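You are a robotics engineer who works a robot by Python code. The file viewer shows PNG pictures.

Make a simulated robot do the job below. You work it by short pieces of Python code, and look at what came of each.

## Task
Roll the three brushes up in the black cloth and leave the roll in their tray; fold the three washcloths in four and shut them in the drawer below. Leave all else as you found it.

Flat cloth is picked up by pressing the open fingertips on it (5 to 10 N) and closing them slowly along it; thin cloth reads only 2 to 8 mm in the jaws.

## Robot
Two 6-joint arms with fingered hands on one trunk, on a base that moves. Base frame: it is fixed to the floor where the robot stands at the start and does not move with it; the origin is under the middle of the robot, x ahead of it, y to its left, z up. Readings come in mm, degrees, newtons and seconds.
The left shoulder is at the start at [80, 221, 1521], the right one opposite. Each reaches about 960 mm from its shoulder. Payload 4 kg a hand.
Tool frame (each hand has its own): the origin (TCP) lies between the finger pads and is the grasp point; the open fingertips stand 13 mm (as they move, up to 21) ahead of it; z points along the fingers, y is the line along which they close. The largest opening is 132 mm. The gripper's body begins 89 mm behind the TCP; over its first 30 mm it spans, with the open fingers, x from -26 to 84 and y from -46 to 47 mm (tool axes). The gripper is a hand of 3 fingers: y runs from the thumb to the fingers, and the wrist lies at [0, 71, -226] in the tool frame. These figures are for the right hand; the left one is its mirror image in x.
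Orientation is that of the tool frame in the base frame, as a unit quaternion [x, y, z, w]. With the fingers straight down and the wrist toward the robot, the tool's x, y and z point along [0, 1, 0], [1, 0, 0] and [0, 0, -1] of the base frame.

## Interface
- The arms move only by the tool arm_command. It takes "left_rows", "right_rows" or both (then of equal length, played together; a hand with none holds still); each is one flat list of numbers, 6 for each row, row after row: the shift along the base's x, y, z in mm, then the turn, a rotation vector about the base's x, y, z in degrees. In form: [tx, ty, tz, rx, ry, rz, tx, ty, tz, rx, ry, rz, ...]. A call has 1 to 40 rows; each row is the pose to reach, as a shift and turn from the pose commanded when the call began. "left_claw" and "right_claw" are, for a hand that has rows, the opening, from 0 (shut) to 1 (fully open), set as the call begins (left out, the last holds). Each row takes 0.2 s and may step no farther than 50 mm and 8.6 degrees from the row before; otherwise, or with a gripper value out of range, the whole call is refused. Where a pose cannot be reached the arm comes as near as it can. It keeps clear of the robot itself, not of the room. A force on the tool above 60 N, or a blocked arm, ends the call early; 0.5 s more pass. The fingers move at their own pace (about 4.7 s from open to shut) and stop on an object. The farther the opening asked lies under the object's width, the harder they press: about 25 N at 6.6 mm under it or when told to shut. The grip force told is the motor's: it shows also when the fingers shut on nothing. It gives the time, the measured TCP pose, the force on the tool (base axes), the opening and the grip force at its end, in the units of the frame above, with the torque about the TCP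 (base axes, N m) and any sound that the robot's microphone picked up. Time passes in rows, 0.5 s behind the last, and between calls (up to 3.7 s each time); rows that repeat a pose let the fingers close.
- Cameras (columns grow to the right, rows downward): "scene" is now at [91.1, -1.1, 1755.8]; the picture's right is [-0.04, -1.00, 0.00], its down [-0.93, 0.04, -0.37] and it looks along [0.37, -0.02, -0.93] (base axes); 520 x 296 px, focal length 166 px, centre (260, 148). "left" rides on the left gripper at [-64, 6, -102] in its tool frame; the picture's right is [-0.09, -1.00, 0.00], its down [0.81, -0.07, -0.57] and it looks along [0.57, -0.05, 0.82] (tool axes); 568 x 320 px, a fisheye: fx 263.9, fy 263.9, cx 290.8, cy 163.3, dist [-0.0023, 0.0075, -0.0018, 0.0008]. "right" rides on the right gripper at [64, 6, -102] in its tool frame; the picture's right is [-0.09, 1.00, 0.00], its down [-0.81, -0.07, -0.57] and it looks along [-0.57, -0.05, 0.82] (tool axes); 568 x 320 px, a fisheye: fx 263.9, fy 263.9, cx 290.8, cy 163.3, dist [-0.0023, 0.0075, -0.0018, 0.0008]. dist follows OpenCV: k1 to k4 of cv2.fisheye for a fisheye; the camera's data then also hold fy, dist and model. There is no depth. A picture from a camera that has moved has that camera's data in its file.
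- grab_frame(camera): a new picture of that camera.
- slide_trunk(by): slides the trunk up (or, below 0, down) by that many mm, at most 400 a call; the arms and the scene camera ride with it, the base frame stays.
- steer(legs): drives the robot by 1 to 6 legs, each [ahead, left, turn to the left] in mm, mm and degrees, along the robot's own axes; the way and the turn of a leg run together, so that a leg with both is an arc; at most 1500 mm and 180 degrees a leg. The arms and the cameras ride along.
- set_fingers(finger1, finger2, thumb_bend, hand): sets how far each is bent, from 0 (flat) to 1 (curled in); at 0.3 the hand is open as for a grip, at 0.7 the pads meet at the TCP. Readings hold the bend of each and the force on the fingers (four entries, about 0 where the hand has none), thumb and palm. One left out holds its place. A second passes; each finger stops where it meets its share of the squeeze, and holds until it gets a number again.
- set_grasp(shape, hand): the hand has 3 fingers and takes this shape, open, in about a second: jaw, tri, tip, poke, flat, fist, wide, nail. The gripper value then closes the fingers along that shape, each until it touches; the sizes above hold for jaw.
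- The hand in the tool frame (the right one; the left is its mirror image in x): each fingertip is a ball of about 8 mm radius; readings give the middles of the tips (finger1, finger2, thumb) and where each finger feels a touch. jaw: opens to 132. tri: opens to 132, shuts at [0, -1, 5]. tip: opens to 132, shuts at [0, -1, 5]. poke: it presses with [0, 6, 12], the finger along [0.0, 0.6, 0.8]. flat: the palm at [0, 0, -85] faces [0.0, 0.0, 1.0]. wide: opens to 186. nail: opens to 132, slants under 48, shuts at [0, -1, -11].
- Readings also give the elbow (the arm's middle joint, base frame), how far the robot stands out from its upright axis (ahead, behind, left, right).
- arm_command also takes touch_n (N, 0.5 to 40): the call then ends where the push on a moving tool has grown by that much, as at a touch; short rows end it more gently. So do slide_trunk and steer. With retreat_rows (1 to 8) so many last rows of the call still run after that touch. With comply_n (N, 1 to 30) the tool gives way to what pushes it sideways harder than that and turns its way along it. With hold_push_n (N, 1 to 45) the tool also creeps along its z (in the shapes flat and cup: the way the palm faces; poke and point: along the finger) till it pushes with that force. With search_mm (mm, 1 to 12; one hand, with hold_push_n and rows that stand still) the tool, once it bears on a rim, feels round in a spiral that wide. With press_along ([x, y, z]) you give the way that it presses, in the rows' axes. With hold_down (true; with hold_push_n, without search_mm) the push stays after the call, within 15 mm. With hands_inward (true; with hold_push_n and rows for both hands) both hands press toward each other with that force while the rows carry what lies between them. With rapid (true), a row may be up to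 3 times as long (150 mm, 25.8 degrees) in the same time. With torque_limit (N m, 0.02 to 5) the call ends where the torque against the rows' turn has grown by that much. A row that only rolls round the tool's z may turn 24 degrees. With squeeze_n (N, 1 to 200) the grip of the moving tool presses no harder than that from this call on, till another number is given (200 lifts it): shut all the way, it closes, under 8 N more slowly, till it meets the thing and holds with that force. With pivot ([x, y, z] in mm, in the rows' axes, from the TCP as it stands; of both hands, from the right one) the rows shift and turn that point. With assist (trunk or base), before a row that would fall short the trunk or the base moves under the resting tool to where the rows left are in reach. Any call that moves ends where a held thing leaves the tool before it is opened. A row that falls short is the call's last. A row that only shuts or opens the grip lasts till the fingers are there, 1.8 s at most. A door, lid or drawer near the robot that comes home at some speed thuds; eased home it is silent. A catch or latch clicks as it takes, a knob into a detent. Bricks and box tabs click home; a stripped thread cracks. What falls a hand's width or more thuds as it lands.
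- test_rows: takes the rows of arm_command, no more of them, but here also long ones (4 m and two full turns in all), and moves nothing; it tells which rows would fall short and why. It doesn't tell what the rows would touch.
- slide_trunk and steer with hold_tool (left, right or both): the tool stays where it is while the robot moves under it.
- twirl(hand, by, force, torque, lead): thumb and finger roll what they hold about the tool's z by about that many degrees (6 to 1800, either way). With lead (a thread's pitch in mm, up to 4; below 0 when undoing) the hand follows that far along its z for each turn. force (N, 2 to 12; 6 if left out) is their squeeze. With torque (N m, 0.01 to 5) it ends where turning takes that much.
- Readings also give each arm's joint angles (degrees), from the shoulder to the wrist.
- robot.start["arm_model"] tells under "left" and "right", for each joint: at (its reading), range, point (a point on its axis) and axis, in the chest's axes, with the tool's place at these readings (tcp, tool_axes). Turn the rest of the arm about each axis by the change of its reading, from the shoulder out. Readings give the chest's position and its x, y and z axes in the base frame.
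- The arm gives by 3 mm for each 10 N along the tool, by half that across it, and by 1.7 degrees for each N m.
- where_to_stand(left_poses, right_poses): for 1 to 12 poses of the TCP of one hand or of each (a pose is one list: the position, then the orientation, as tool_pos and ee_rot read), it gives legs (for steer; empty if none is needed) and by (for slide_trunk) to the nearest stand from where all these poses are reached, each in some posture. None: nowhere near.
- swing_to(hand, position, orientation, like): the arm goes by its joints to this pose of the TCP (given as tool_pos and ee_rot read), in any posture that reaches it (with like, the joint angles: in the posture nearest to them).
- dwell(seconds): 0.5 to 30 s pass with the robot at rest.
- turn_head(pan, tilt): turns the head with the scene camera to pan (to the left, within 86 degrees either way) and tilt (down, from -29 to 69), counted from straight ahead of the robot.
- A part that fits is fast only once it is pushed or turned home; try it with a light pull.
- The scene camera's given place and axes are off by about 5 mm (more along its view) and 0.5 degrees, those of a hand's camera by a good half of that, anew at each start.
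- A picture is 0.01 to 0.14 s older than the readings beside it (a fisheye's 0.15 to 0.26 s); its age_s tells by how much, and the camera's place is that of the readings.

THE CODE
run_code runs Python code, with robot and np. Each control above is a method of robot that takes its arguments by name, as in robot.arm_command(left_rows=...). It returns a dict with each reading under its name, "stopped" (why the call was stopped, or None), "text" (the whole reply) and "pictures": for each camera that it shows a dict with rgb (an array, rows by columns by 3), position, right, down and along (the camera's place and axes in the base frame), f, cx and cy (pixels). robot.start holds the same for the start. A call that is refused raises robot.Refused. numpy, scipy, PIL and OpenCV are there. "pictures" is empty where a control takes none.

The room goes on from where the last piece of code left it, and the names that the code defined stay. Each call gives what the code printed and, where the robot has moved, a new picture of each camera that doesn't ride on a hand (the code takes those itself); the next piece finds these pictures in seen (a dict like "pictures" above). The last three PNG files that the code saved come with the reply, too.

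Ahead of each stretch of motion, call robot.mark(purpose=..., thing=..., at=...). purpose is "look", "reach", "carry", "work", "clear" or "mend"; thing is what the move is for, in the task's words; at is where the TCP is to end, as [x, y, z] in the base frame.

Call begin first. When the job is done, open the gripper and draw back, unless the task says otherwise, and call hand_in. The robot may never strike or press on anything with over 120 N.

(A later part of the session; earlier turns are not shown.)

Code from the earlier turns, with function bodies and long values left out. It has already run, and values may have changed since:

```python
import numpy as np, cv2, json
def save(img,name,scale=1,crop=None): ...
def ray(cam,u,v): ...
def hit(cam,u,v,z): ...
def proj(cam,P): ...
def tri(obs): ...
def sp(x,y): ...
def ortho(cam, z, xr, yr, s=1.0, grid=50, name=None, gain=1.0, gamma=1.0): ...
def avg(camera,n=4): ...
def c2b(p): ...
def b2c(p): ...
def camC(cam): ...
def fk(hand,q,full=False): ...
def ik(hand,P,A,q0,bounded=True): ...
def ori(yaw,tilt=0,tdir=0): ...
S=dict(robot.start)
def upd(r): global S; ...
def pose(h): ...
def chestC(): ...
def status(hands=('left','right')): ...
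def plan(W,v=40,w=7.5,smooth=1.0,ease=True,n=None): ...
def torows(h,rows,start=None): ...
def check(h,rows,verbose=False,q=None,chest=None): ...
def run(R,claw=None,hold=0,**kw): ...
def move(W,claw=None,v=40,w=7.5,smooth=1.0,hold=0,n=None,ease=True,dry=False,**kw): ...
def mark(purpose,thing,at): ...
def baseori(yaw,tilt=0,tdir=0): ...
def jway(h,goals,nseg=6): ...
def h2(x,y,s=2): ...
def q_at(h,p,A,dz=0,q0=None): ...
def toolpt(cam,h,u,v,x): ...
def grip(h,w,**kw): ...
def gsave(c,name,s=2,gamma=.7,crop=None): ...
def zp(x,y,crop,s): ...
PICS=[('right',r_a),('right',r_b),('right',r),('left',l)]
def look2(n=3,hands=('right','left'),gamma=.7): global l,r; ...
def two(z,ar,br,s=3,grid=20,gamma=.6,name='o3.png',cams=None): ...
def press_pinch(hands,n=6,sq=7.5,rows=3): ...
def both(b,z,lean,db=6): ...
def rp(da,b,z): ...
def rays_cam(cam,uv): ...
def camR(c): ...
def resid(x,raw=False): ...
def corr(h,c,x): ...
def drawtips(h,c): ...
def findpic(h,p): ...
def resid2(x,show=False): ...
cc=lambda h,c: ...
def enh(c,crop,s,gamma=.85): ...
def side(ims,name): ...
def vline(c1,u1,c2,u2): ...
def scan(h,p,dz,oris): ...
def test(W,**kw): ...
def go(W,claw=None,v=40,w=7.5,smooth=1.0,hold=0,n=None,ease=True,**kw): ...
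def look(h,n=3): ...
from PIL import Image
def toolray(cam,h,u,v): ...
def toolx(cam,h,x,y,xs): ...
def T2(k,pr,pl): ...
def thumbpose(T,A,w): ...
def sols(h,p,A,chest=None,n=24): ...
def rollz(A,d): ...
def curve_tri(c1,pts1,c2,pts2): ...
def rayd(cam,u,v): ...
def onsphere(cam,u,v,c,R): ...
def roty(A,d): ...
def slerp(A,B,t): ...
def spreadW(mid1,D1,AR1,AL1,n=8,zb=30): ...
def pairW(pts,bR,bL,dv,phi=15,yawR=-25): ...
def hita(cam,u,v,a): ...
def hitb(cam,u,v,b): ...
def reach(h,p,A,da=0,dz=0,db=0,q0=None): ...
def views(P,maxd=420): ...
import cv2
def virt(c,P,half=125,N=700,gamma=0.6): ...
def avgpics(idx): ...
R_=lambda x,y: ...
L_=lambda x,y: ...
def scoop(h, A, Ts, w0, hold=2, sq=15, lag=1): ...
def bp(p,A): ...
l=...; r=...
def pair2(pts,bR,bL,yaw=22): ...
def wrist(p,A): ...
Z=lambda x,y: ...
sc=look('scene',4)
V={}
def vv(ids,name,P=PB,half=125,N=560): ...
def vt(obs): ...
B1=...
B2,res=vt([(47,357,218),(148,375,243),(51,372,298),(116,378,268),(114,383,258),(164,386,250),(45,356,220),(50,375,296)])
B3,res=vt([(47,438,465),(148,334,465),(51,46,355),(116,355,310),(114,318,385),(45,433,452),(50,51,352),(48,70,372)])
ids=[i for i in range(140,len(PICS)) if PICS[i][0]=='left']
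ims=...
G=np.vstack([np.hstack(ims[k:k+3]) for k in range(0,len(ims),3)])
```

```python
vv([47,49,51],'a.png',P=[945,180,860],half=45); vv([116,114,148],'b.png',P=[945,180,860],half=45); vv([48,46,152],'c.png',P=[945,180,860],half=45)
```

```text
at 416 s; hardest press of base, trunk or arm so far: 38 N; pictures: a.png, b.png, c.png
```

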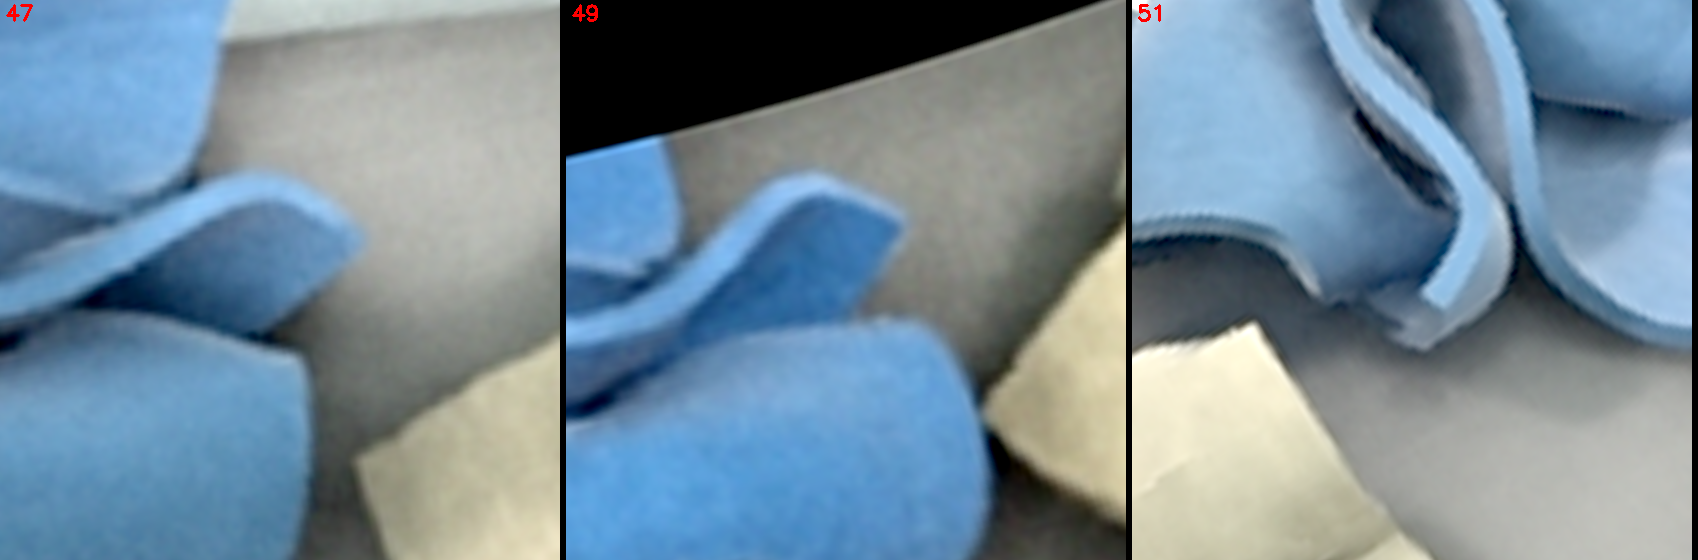

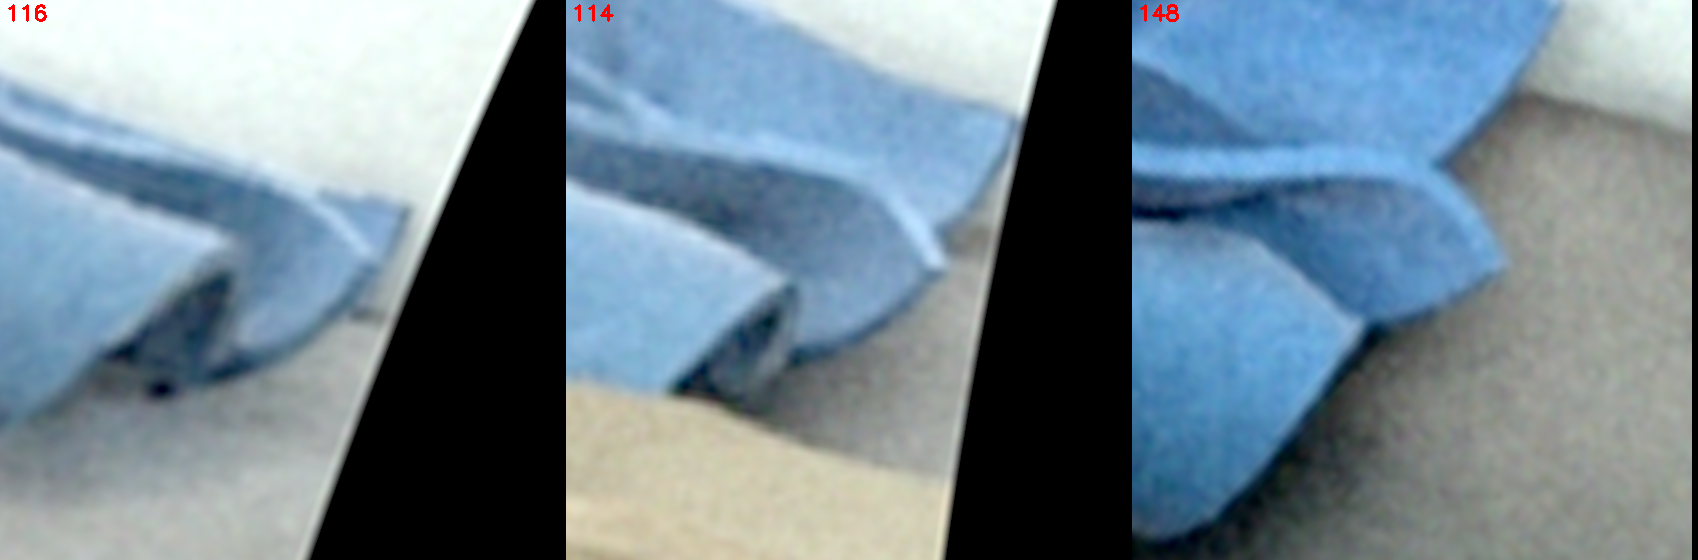

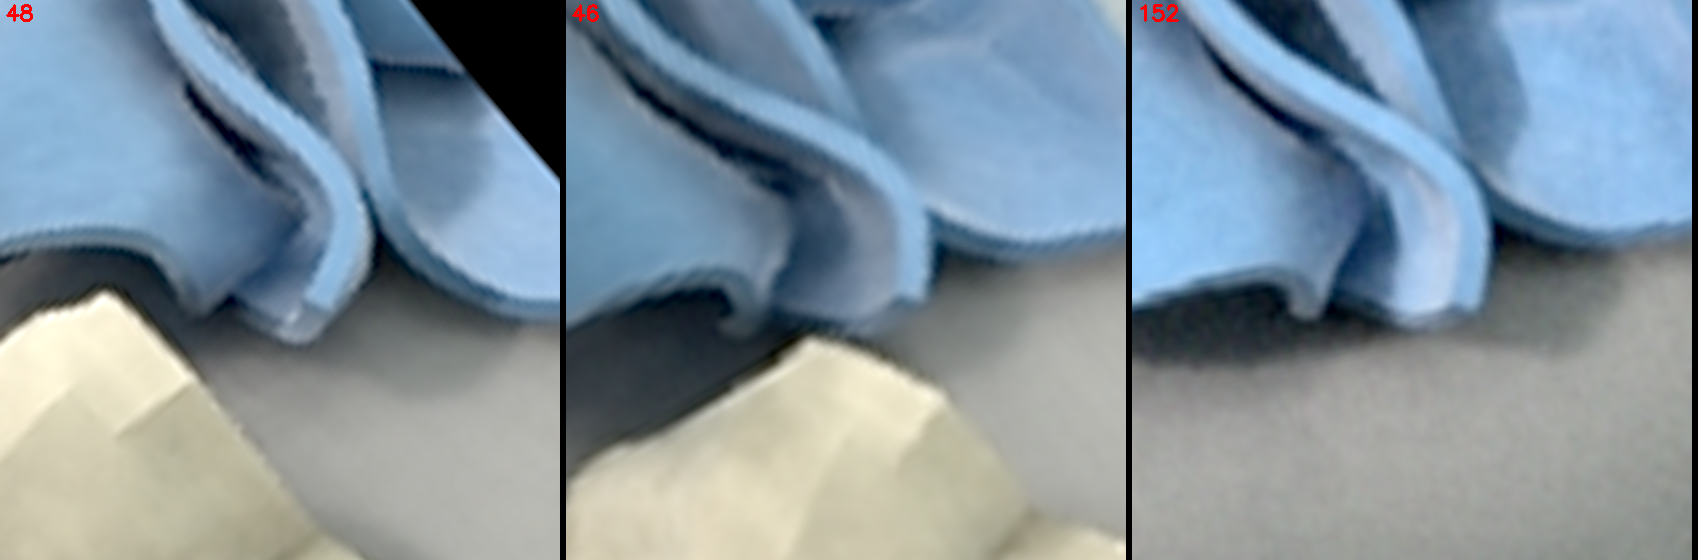

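```python
def U(i,pts): return [V[i][int(y),int(x)] for x,y in pts]
print('edge1'); curve_tri(PICS[47][1],U(47,[(352,235),(315,203),(265,182),(200,205),(120,258),(30,300)]),PICS[48][1],U(48,[(316,308),(345,260),(348,200),(320,155),(250,100),(190,50),(160,5)]))
print('edge2'); curve_tri(PICS[114][1],U(114,[(372,268),(340,305),(300,335),(250,355)]),PICS[152][1],U(152,[(338,312),(300,322),(260,320),(215,305),(185,290)]))
print('roll end',vt([(47,300,360),(148,230,322),(114,225,287),(116,232,255)]))
cp,cA=chestC()
def mk(z,y):
    z=np.array(z,float); z/=np.linalg.norm(z); y=np.array(y,float); y-=z*(y@z); y/=np.linalg.norm(y); return np.stack([np.cross(y,z),y,z],1)
for z in [(0.35,0.7,-0.6),(0.5,0.62,-0.6),(0.6,0.6,-0.5),(0.55,0.72,-0.42)]:
    A=mk(z,(1,-0.1,0.1)); p=np.array([953,174,866.])
    print(z,np.round(A.T,2).tolist(),np.round(wrist(p,A)))
    for da,db,dz in [(40,0,-140),(40,100,-140),(40,150,-140),(40,100,-200),(40,150,-200),(40,200,-140)]:
        print('   ',da,db,dz,reach('right',p,A,da=da,dz=dz,db=db))
```

```text
edge1
[950. 168. 863.] [0.0, 0.0]
[954. 173. 867.] [0.0, 0.0]
[956. 181. 872.] [0.0, 0.0]
[958. 191. 865.] [0.0, 0.0]
[960. 205. 850.] [0.0, 0.0]
[962. 222. 836.] [0.0, 0.0]
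edge2
[942. 163. 867.] [0.2, 0.2]
[944. 170. 859.] [0.9, 0.9]
[948. 178. 850.] [0.8, 0.8]
[948. 187. 843.] [0.0, 0.0]
roll end (array([926.1, 180.7, 867.5]), [1.3, 1.5, 0.5, 1.2])
(0.35, 0.7, -0.6) [[-0.01, 0.65, 0.76], [0.93, -0.26, 0.24], [0.35, 0.71, -0.61]] [ 939.   -5. 1020.]
    40 0 -140 (array([-21.,  59.,   0.,  12.,  52., -76.,  -1.]), 30.8)
    40 100 -140 (array([-12.,  58.,   0.,  12.,  50., -85.,  -7.]), 12.2)
    40 150 -140 (array([ -8.,  58.,   0.,  12.,  48., -89., -10.]), 6.8)
    40 100 -200 (array([-12.,  56.,   0.,  27.,  50., -96.,   2.]), 0.0)
    40 150 -200 (array([  -7.,   52.,    0.,   35.,   50., -101.,    2.]), 0.0)
    40 200 -140 (array([ -3.,  58.,   0.,  12.,  47., -93., -13.]), 3.9)
(0.5, 0.62, -0.6) [[-0.0, 0.7, 0.72], [0.87, -0.36, 0.35], [0.5, 0.62, -0.6]] [ 901.    8. 1027.]
    40 0 -140 (array([-22.,  59.,   0.,  12.,  49., -69.,   1.]), 9.0)
    40 100 -140 (array([-13.,  46.,   0.,  36.,  47., -85.,   4.]), 0.0)
    40 150 -140 (array([ -9.,  43.,   0.,  42.,  46., -90.,   3.]), 0.0)
    40 100 -200 (array([-13.,  44.,   0.,  51.,  47., -93.,  13.]), 0.0)
    40 150 -200 (array([ -9.,  42.,   0.,  55.,  47., -98.,  11.]), 0.0)
    40 200 -140 (array([ -4.,  42.,   0.,  45.,  46., -95.,   1.]), 0.0)
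(0.6, 0.6, -0.5) [[-0.01, 0.65, 0.76], [0.79, -0.46, 0.4], [0.61, 0.61, -0.51]] [ 872.    4. 1009.]
    40 0 -140 (array([-23.,  49.,   0.,  27.,  51., -67.,   4.]), 0.0)
    40 100 -140 (array([-14.,  39.,   0.,  48.,  50., -80.,   6.]), 0.0)
    40 150 -140 (array([ -9.,  36.,   0.,  52.,  50., -84.,   4.]), 0.0)
    40 100 -200 (array([-14.,  38.,   0.,  60.,  49., -87.,  14.]), 0.0)
    40 150 -200 (array([ -9.,  36.,   0.,  63.,  49., -91.,  12.]), 0.0)
    40 200 -140 (array([ -4.,  35.,   0.,  54.,  50., -89.,   2.]), 0.0)
(0.55, 0.72, -0.42) [[-0.03, 0.52, 0.85], [0.83, -0.46, 0.31], [0.55, 0.72, -0.42]] [888. -21. 983.]
    40 0 -140 (array([-20.,  55.,   0.,  12.,  63., -66., -11.]), 8.5)
    40 100 -140 (array([-11.,  44.,   0.,  34.,  60., -81.,  -7.]), 0.0)
    40 150 -140 (array([ -6.,  41.,   0.,  39.,  59., -86.,  -7.]), 0.0)
    40 100 -200 (array([-11.,  40.,   0.,  51.,  58., -87.,   5.]), 0.0)
    40 150 -200 (array([ -6.,  38.,   0.,  54.,  59., -92.,   4.]), 0.0)
    40 200 -140 (array([ -2.,  40.,   0.,  41.,  58., -90.,  -9.]), 0.0)
at 416 s; hardest press of base, trunk or arm so far: 38 N; pictures: none, as the robot has not moved
```

```python
look2(3,('left',))
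ortho(l,705,(270,520),(-360,230),2.6,50,'o.png',gamma=0.6)
cp,cA=chestC()
for z in [(0.55,0.68,-0.48),(0.6,0.62,-0.5),(0.63,0.62,-0.46)]:
    A=mk(z,(1,-0.1,0.1)); p=np.array([953,175.5,864.5])
    print(z,np.round(A.T,2).tolist(),np.round(wrist(p,A)))
    for da,db,dz in [(0,100,-140),(0,130,-140),(0,130,-180),(20,130,-140),(20,130,-100)]:
        print('   ',da,db,dz,reach('right',p,A,da=da,dz=dz,db=db))
print(S['trunk travel left (down, up)'],S['left_elbow'],b2c(S['left_elbow']),b2c(S['right_elbow']))
print([ (j['range']) for j in robot.start['arm_model']['right']['joints']] if 'joints' in robot.start['arm_model']['right'] else robot.start['arm_model']['right'])
```

```text
(0.55, 0.68, -0.48) [[-0.02, 0.59, 0.81], [0.83, -0.44, 0.34], [0.55, 0.68, -0.48]] [888.  -9. 997.]
    0 100 -140 (array([-12.,  56.,   0.,  12.,  57., -72., -11.]), 12.7)
    0 130 -140 (array([ -9.,  56.,   0.,  12.,  56., -75., -13.]), 9.0)
    0 130 -180 (array([ -9.,  53.,   0.,  26.,  55., -83.,  -5.]), 0.0)
    20 130 -140 (array([ -9.,  49.,   0.,  26.,  55., -80.,  -8.]), 0.0)
    20 130 -100 (array([-10.,  53.,   0.,  12.,  57., -72., -16.]), 10.9)
(0.6, 0.62, -0.5) [[-0.01, 0.64, 0.77], [0.8, -0.46, 0.39], [0.6, 0.62, -0.5]] [ 874.    2. 1006.]
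    0 100 -140 (array([-13.,  57.,   0.,  12.,  54., -70.,  -9.]), 2.6)
    0 130 -140 (array([-10.,  53.,   0.,  20.,  53., -75.,  -8.]), 0.0)
    0 130 -180 (array([-10.,  47.,   0.,  39.,  51., -82.,   2.]), 0.0)
    20 130 -140 (array([-10.,  43.,   0.,  39.,  51., -80.,  -0.]), 0.0)
    20 130 -100 (array([-10.,  53.,   0.,  12.,  55., -70., -14.]), 0.4)
(0.63, 0.62, -0.46) [[-0.02, 0.61, 0.79], [0.77, -0.49, 0.4], [0.63, 0.62, -0.46]] [865.  -0. 997.]
    0 100 -140 (array([-13.,  54.,   0.,  16.,  56., -69., -10.]), 0.0)
    0 130 -140 (array([-10.,  49.,   0.,  27.,  55., -74.,  -7.]), 0.0)
    0 130 -180 (array([-10.,  44.,   0.,  42.,  53., -80.,   2.]), 0.0)
    20 130 -140 (array([-10.,  41.,   0.,  41.,  53., -78.,  -1.]), 0.0)
    20 130 -100 (array([-10.,  47.,   0.,  22.,  56., -70., -12.]), 0.0)
[-730.0, 110.0] [34.0, 342.0, 1134.0] [ 140.8  313.5 1134. ] [ 229.3 -234.9 1101. ]
{'at': [-22.16, 11.04, 0.0, 65.67, 15.47, -113.79, 23.72], 'range': [[-107.0, 107.0], [-66.0, 124.0], [0.0, 0.0], [2.0, 147.0], [-164.0, 164.0], [-115.0, 115.0], [-172.0, 172.0]], 'point': [[77.3, -222.0, 103.7], [77.5, -221.9, 0.1], [97.6, -213.7, -110.3], [179.1, -180.5, -360.5], [269.7, -143.6, -422.4], [479.4, -58.1, -475.4], [434.5, -58.0, -529.1]], 'axis': [[0.0017, 0.0007, -1.0], [0.3773, -0.9261, 0.0], [0.0, 0.0, 0.0], [0.3773, -0.9261, 0.0], [0.9017, 0.3673, -0.2281], [0.3072, -0.9155, -0.2598], [-0.6421, 0.002, -0.7666]], 'slides': [False, False, False, False, False, False, False], 'tcp': [408.9, -57.7, -701.1], 'tool_axes': [[0.0012, 1.0, 0.0016], [1.0, -0.0012, 0.0009], [0.0009, 0.0016, -1.0]]}
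at 416 s; hardest press of base, trunk or arm so far: 38 N; pictures: l.png, o.png
```

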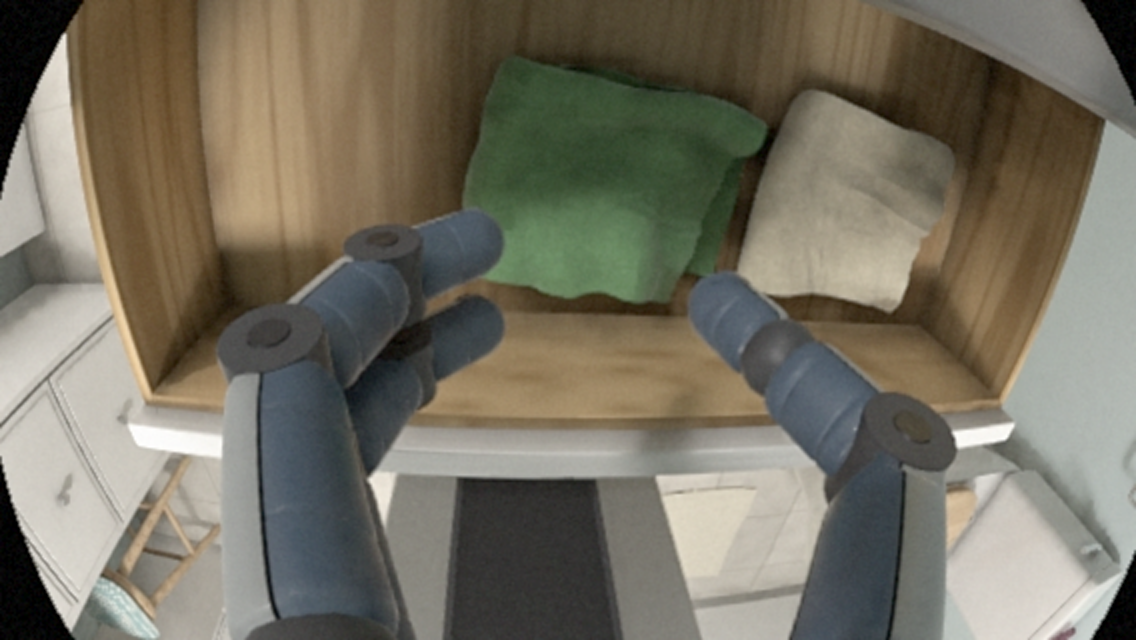

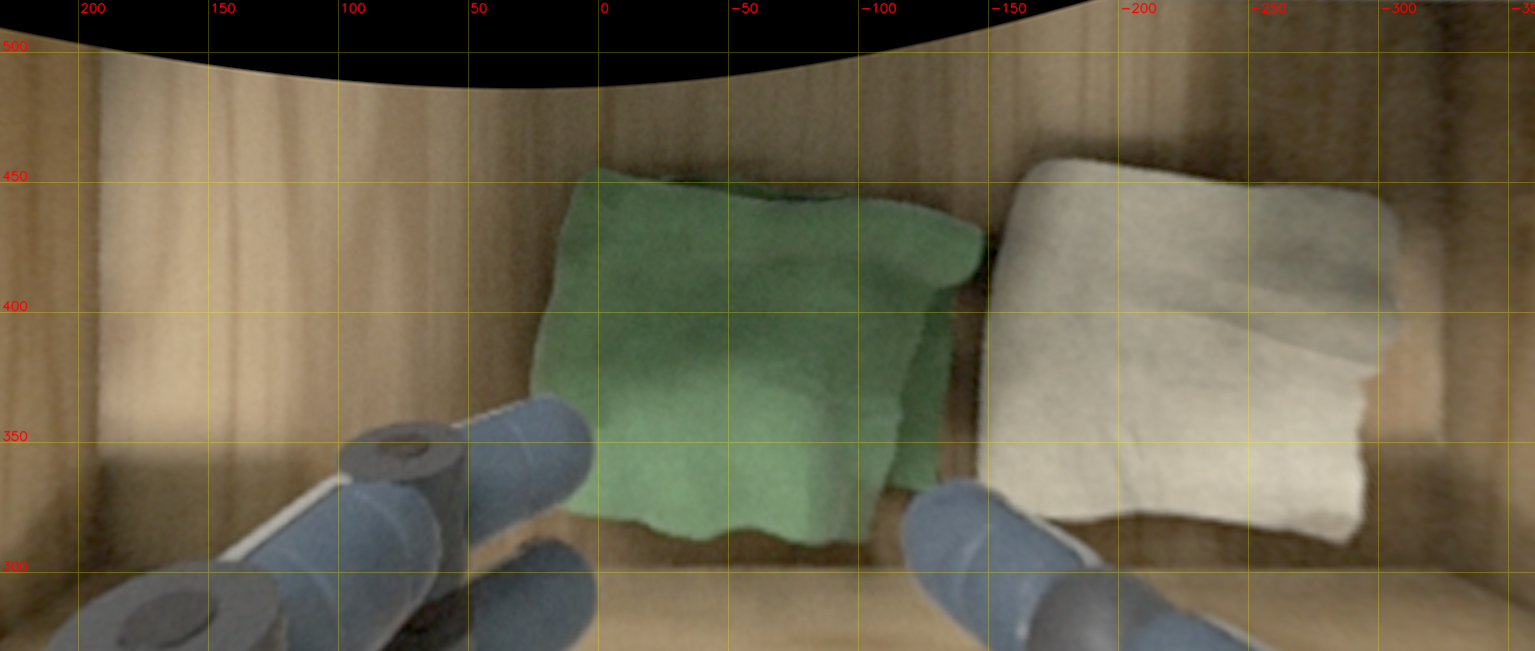

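```python
print(hit(sc,411/3,430/3,0),hit(sc,381/3,597/3,0))
AB3=mk((0.6,0.62,-0.5),(1,-0.1,0.1)); PB3=np.array([953,175.5,864.5])
D=np.array([20,130,-140.])
preR=PB3-AB3[:,2]*95+[0,0,25]
ALp=ori(55,38,0); preL=np.array([775,270,1000.])
print(preR,preR-D,preL-D)
W={'right':[((730,-190,1030),slerp(pose('right')[1],AB3,0.4)),(preR-D,AB3)],
   'left':[((450,20,1040),slerp(pose('left')[1],ALp,0.35)),(preL-D,ALp)]}
R,t=test(W,v=45); print(len(R['left']),t)
print(reach('left',preL-D,ALp),reach('right',preR-D,AB3))
print(wrist(preL,ALp),wrist(preR,AB3))
```

```text
[1053.1 1301.1    0. ] [ 453.9 1257.6    0. ]
[895.8 116.4 937.1] [ 875.8  -13.6 1077.1] [ 755.  140. 1140.]
13 ['left hand would fall short: row 11, 12, 13 (row 11: joint 5 at its end (1 is at the shoulder); short by 11.0 mm and 1.0 degrees; the last pose is in reach with the trunk moved by 50.0 mm; with assist the robot looks for a place from which the rows are in reach)']
(array([  -1.,   14.,    0.,  121.,   36., -115.,   66.]), 7.0) (array([ -6.,  29.,   0.,  76.,  51., -98.,  14.]), 0.0)
[ 668.   328.2 1203.2] [ 816.6  -56.6 1078.2]
at 416 s; hardest press of base, trunk or arm so far: 38 N; pictures: scene
```

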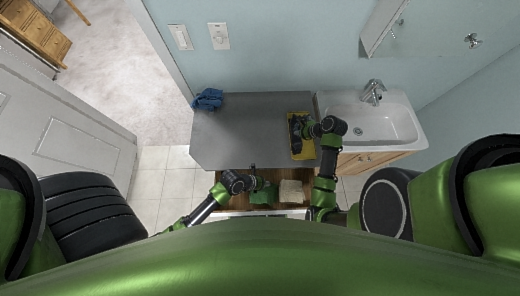

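```python
ALp=ori(55,44,0); preL=np.array([790,275,985.])
W={'right':[((740,-180,1030),slerp(pose('right')[1],AB3,0.4)),(preR-D,AB3)],
   'left':[((460,20,1020),slerp(pose('left')[1],ALp,0.35)),(preL-D,ALp)]}
R,t=test(W,v=45); print(len(R['left']),t)
if t==['every row is in reach']:
    mark('reach','blue washcloth',preR)
    run(R,claw={'right':22,'left':26})
    r_=upd(robot.steer(legs=[[20,130,0]])); print(r_['stopped'],S['robot x, y, heading'])
    r_=upd(robot.slide_trunk(by=1338-chestC()[0][2])); print(r_['stopped'])
    status(); look2(3)
```

```text
13 ['every row is in reach']
NOTE: ["left joints allow a turn about the tool's z of: [10.0, -110.0]", "right joints allow a turn about the tool's z of: [140.0, -190.0]", 'hardest press of base, trunk or arm so far: 38 N']
None [142.2, 163.0, 18.7]
None
left p [791.  271.8 985.8] y [0.41, 0.82, 0.39] z [0.69, -0.0, -0.72] F [ 3.9 -1.1 -0.5] w 25.8 gf 0.0 ff [0.0, 0.1, 0.0, 0.0, 0.0, 0.0] q [0.0, 11.6, 0.0, 120.0, 34.3, -109.6, 60.4]
right p [896.5 114.  938.4] y [0.8, -0.46, 0.39] z [0.61, 0.62, -0.5] F [0.4 0.5 0.1] w 22.3 gf 0.0 ff [0.0, 0.1, 0.0, 0.1, 0.0, 0.0] q [-5.5, 27.8, 0.0, 77.8, 51.4, -98.2, 14.9]
t 423.4 stopped None chest [ 191.   109.5 1338.6]
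at 423 s; hardest press of base, trunk or arm so far: 38 N; pictures: scene, r.png, l.png
```

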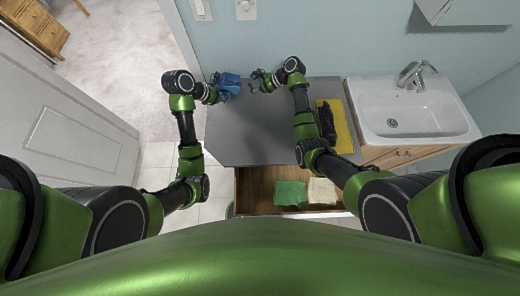

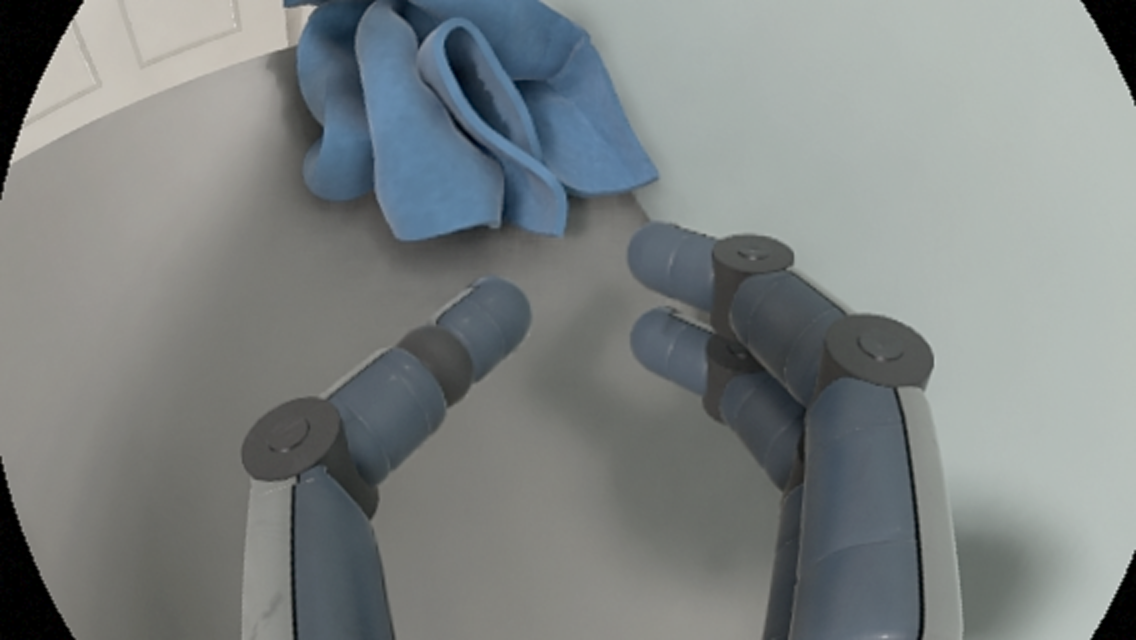

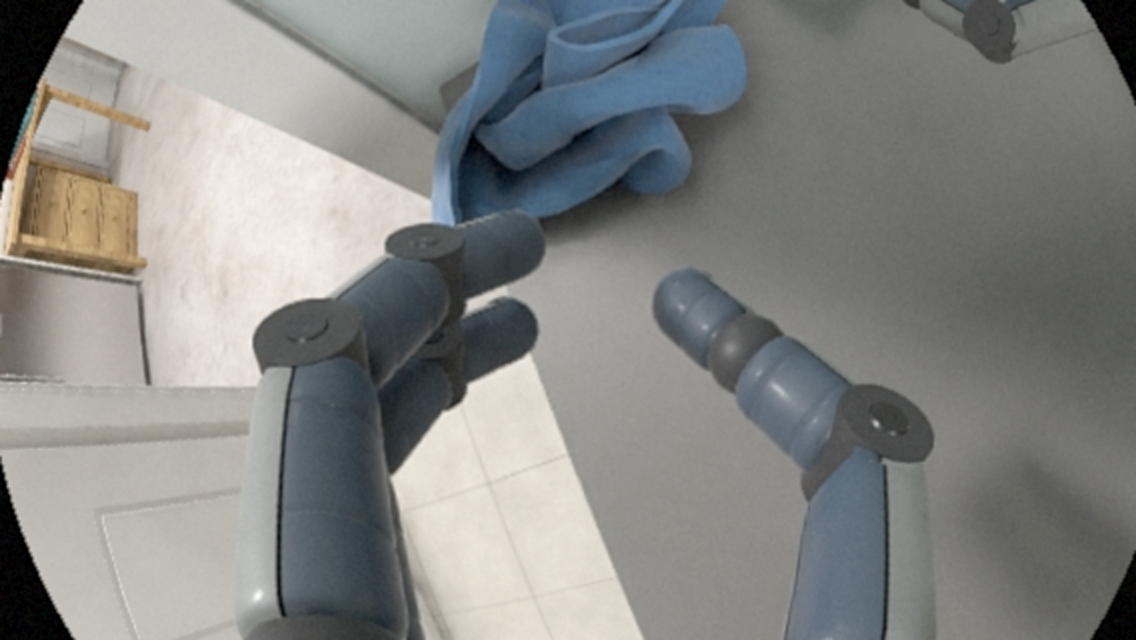

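```python
print(proj(r,B3)*2,proj(r,B2)*2)
iR=len(PICS)-2
vv([iR,48,114],'a.png',P=[945,180,860],half=45)
print(b2c(S['left_elbow']),b2c(S['right_elbow']))
```

```text
[558.2 232.1] [655.6 175.3]
[380.5 330.3 979. ] [ 475.5  -91.6 1025. ]
at 423 s; hardest press of base, trunk or arm so far: 38 N; pictures: a.png
```

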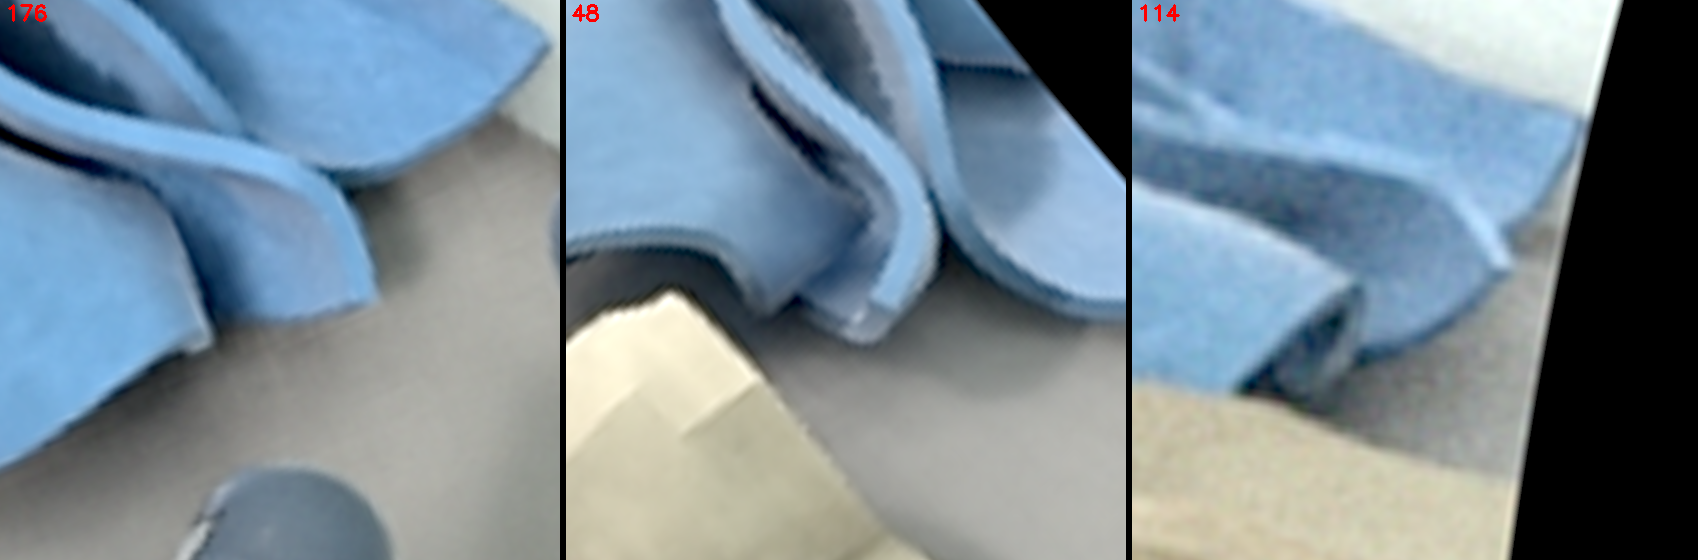

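```python
PB3=np.array([953.5,174.5,865.5])
mark('reach','blue washcloth',PB3)
go({'right':[(PB3+[-4,-32,12],AB3),(PB3,AB3)]},v=[30,12],smooth=0.7)
status(['right']); look2(3,('right',))
```

```text
NOTE: ["right joints allow a turn about the tool's z of: [160.0, -180.0]", 'hardest press of base, trunk or arm so far: 38 N']
right p [953.2 174.1 864.5] y [0.8, -0.46, 0.39] z [0.6, 0.63, -0.5] F [ 0.4 -0.1  0.2] w 22.3 gf 0.0 ff [0.1, 0.0, 0.1, 0.0, 0.0, 0.1] q [-10.5, 42.0, 0.0, 41.2, 51.2, -80.6, 0.3]
t 425.9 stopped None chest [ 191.6  109.8 1338.5]
at 426 s; hardest press of base, trunk or arm so far: 38 N; pictures: scene, r.png
```

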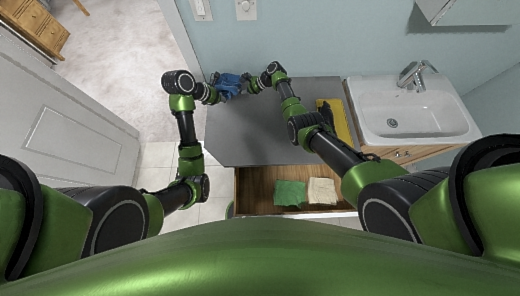

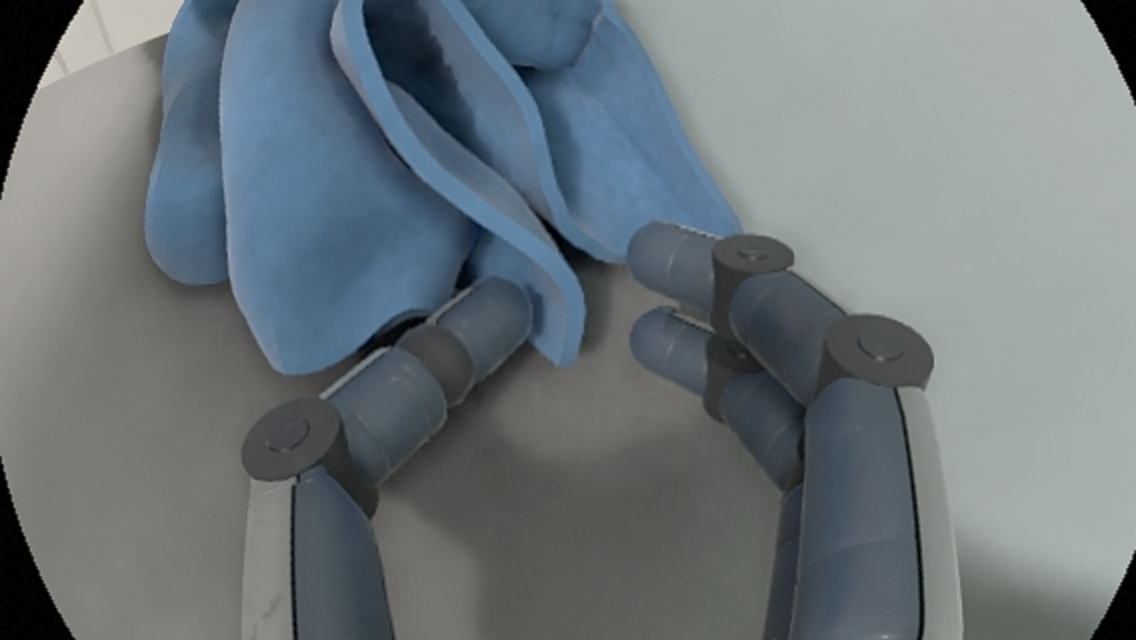

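```python
run({'right':[pose('right')]*2},claw={'right':0},squeeze_n=15)
status(['right']); print(S.get('right_touch')); look2(3,('right',))
```

```text
NOTE: ['left_mean force: [3.76, 0.01, -0.38]', 'right_mean force: [0.4, 0.06, 0.34]', "right joints allow a turn about the tool's z of: [160.0, -180.0]", 'hardest press of base, trunk or arm so far: 38 N']
right p [953.3 174.1 864.5] y [0.8, -0.46, 0.39] z [0.6, 0.63, -0.5] F [ 0.4 -0.1  0.5] w 0.0 gf 15.0 ff [0.0, 0.1, 0.0, 0.1, 0.0, 0.0] q [-10.5, 41.9, 0.0, 41.2, 51.3, -80.6, 0.3]
t 427.6 stopped None chest [ 191.6  109.8 1338.5]
[[9.7, 39.8, 14.2], [-12.6, 38.3, 13.8], None]
at 428 s; hardest press of base, trunk or arm so far: 38 N; pictures: scene, r.png
```

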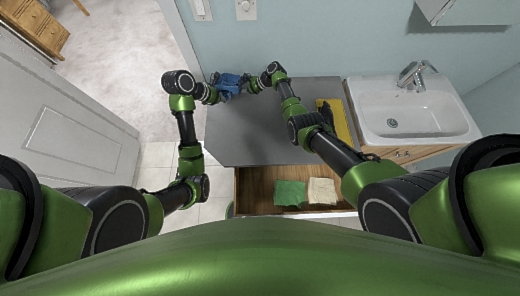

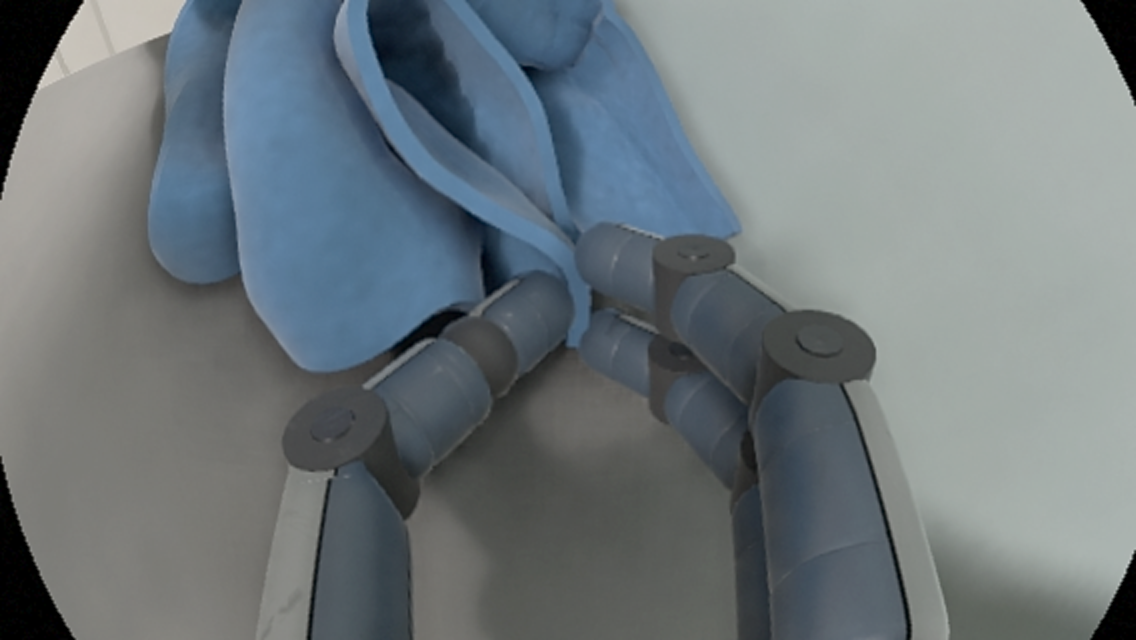

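```python
AR=ori(-35,55,20)
AL=ori(45,42,0)
W={'right':[((925,140,892),AB3),((785,-45,905),AR)],
   'left':[((800,268,985),slerp(pose('left')[1],AL,0.2)),((860,215,975),AL)]}
R,t=test(W,v=[18,28]); print(len(R['left']),t)
if t==['every row is in reach']:
    mark('work','blue washcloth',(785,-45,905))
    run(R); status(); look2(3)
```

```text
13 ['every row is in reach']
NOTE: ["left joints allow a turn about the tool's z of: [10.0, -110.0]", "right joints allow a turn about the tool's z of: [130.0, -200.0]", 'hardest press of base, trunk or arm so far: 38 N']
left p [859.2 214.7 976.3] y [0.52, 0.71, 0.47] z [0.67, 0.0, -0.74] F [ 3.3 -1.  -0.7] w 25.8 gf 0.1 ff [0.0, 0.0, 0.0, 0.0, 0.0, 0.0] q [-7.9, 22.9, 0.0, 103.3, 26.8, -108.7, 55.3]
right p [785.1 -44.6 905.3] y [0.59, -0.66, 0.47] z [0.77, 0.27, -0.58] F [ 0.2  0.5 -0.5] w 0.0 gf 14.7 ff [0.0, 0.0, 0.0, 0.1, 0.1, 0.1] q [6.2, 2.8, 0.0, 111.0, 41.5, -99.6, 25.8]
t 431.6 stopped None chest [ 190.9  108.9 1338.5]
at 432 s; hardest press of base, trunk or arm so far: 38 N; pictures: scene, r.png, l.png
```

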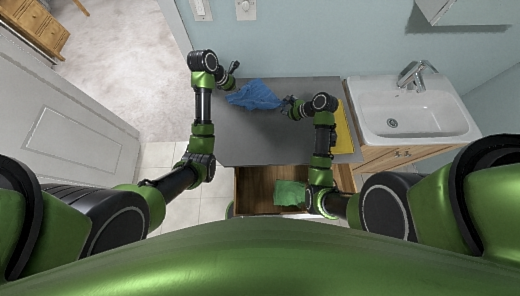

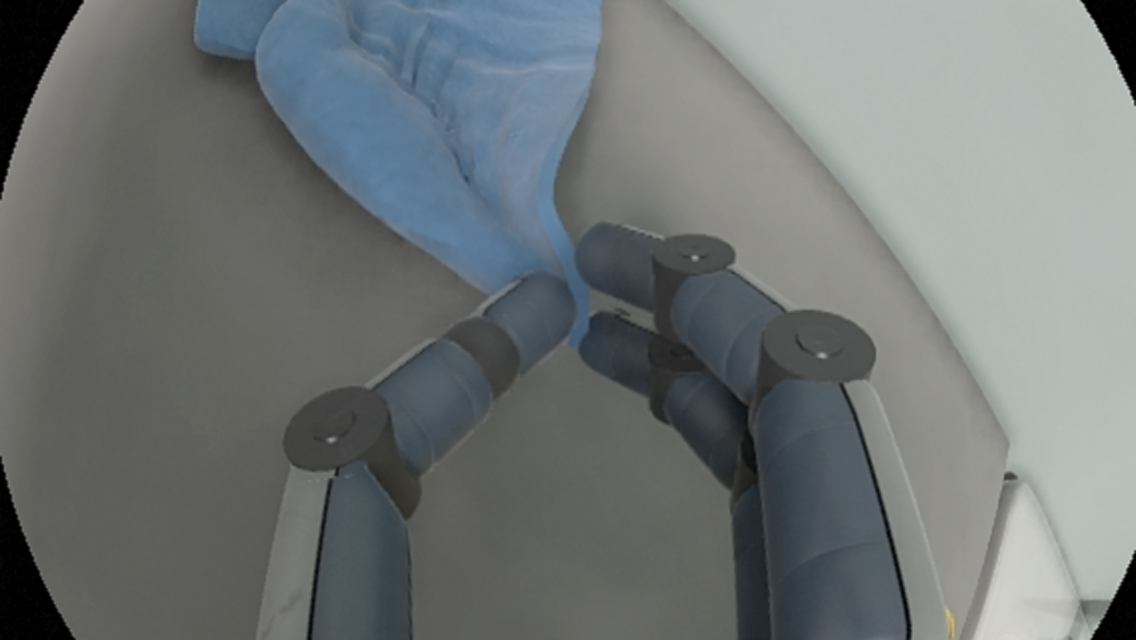

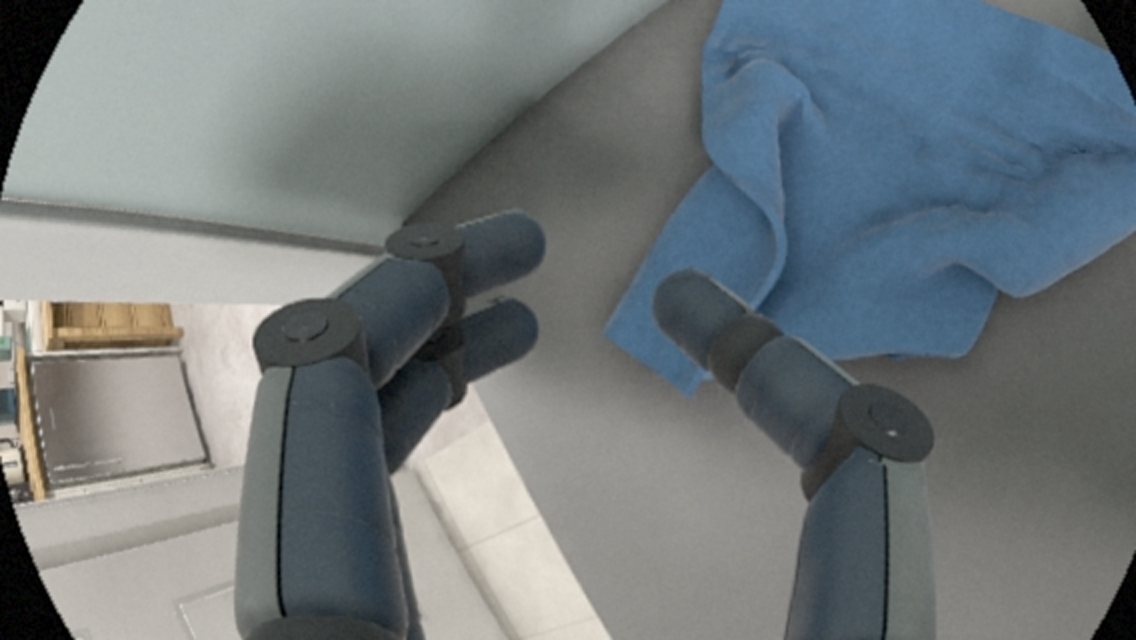

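```python
sc=look('scene',5)
a_=ortho(sc,846,(740,1040),(-90,320),2.2,50,'o.png',gamma=0.7)
ortho(l,846,(740,1040),(-90,320),2.2,50,'a.png',gamma=0.7)
ortho(r,846,(740,1040),(-90,320),2.2,50,'b.png',gamma=0.7)
```

```text
at 432 s; hardest press of base, trunk or arm so far: 38 N; pictures: o.png, a.png, b.png
```

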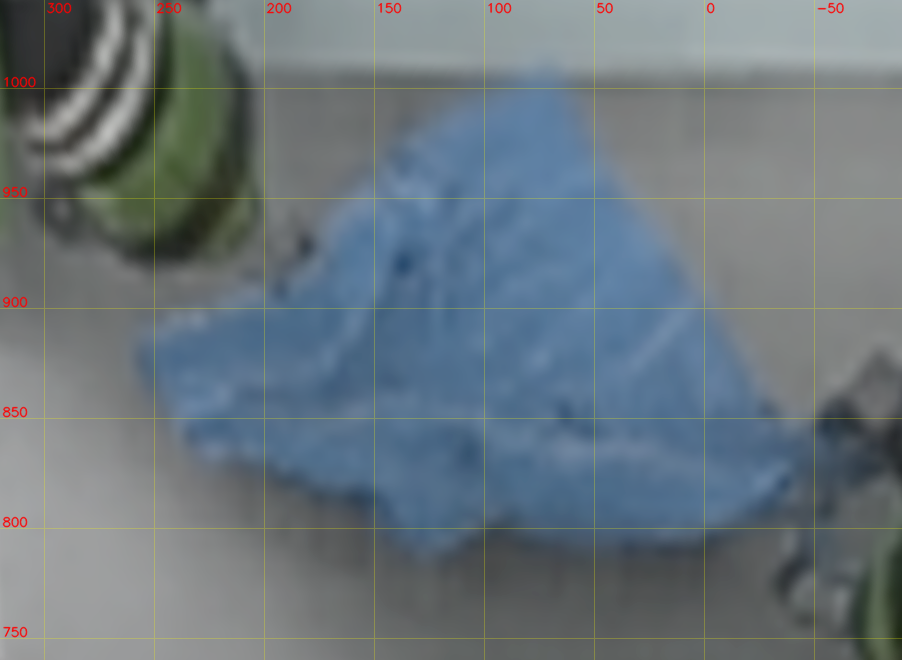

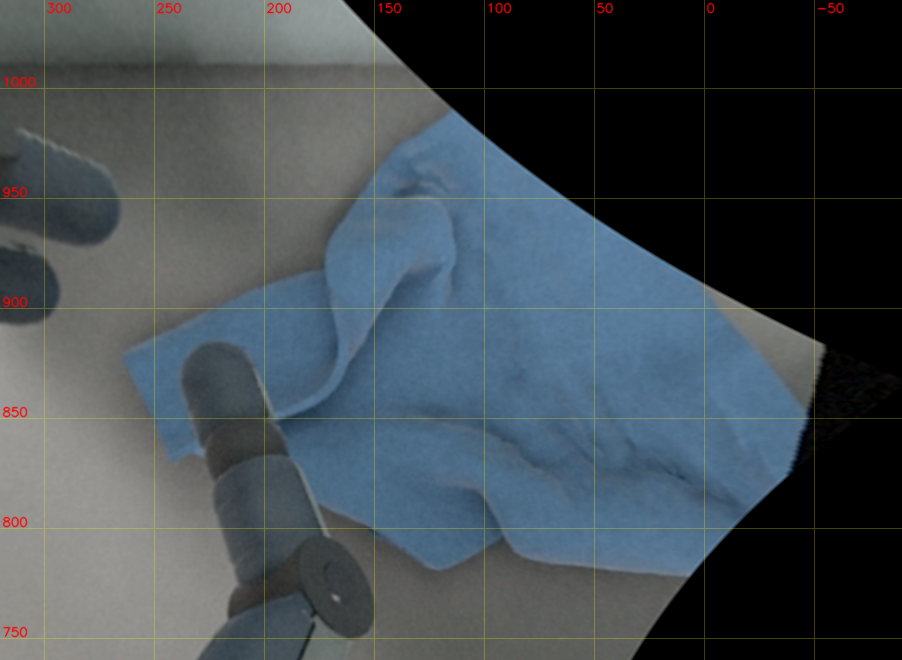

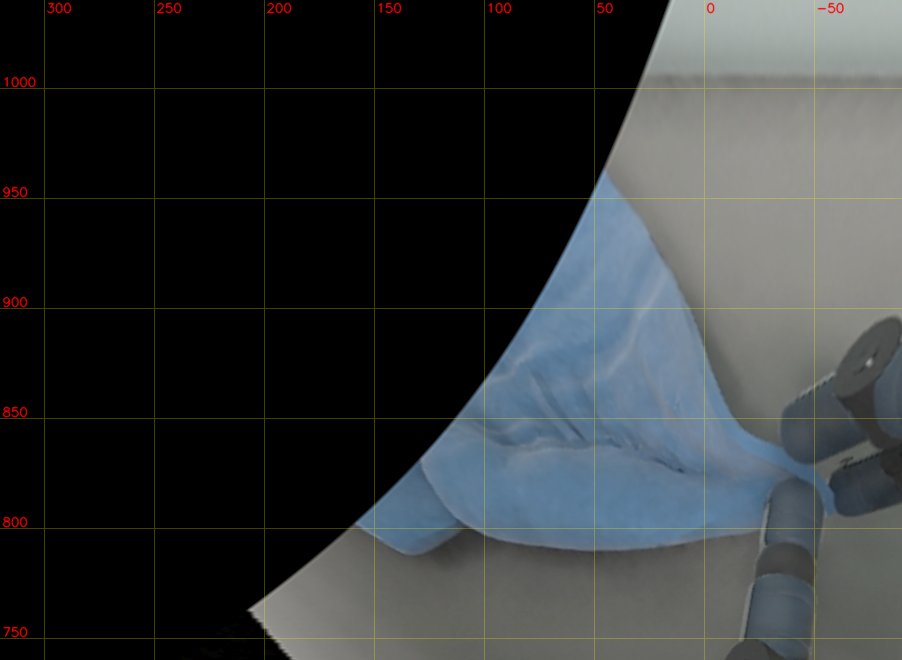

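```python
AL=ori(75,38,-15)
W={'right':[((722,-78,900),ori(-32,54,15))],
   'left':[((915,62,930),AL)]}
R,t=test(W,v=28); print(len(R['left']),t)
cp,cA=chestC(); print(reach('left',(945,45,858),AL))
if t==['every row is in reach']:
    mark('reach','blue washcloth',(915,62,930))
    run(R); status(); look2(3)
```

```text
8 ['every row is in reach']
(array([-18.,  35.,   0.,  59.,  44., -62.,  68.]), 0.0)
NOTE: ["left joints allow a turn about the tool's z of: [270.0, -70.0]", "right joints allow a turn about the tool's z of: [140.0, -190.0]", 'hardest press of base, trunk or arm so far: 38 N']
left p [914.9  61.8 928.9] y [0.26, 0.96, -0.0] z [0.59, -0.16, -0.79] F [ 2.1 -0.1 -0.5] w 25.8 gf 0.1 ff [0.1, 0.1, 0.0, 0.0, 0.1, 0.0] q [-17.2, 29.6, 0.0, 79.6, 40.5, -74.3, 78.9]
right p [721.9 -78.2 899.5] y [0.58, -0.6, 0.55] z [0.78, 0.21, -0.59] F [ 0.5  0.  -0.8] w 0.0 gf 15.7 ff [0.1, 0.0, 0.0, 0.0, 0.0, 0.1] q [10.2, -6.5, 0.0, 121.5, 36.6, -102.9, 20.3]
t 433.7 stopped None chest [ 190.7  108.5 1338.5]
at 434 s; hardest press of base, trunk or arm so far: 38 N; pictures: scene, r.png, l.png
```

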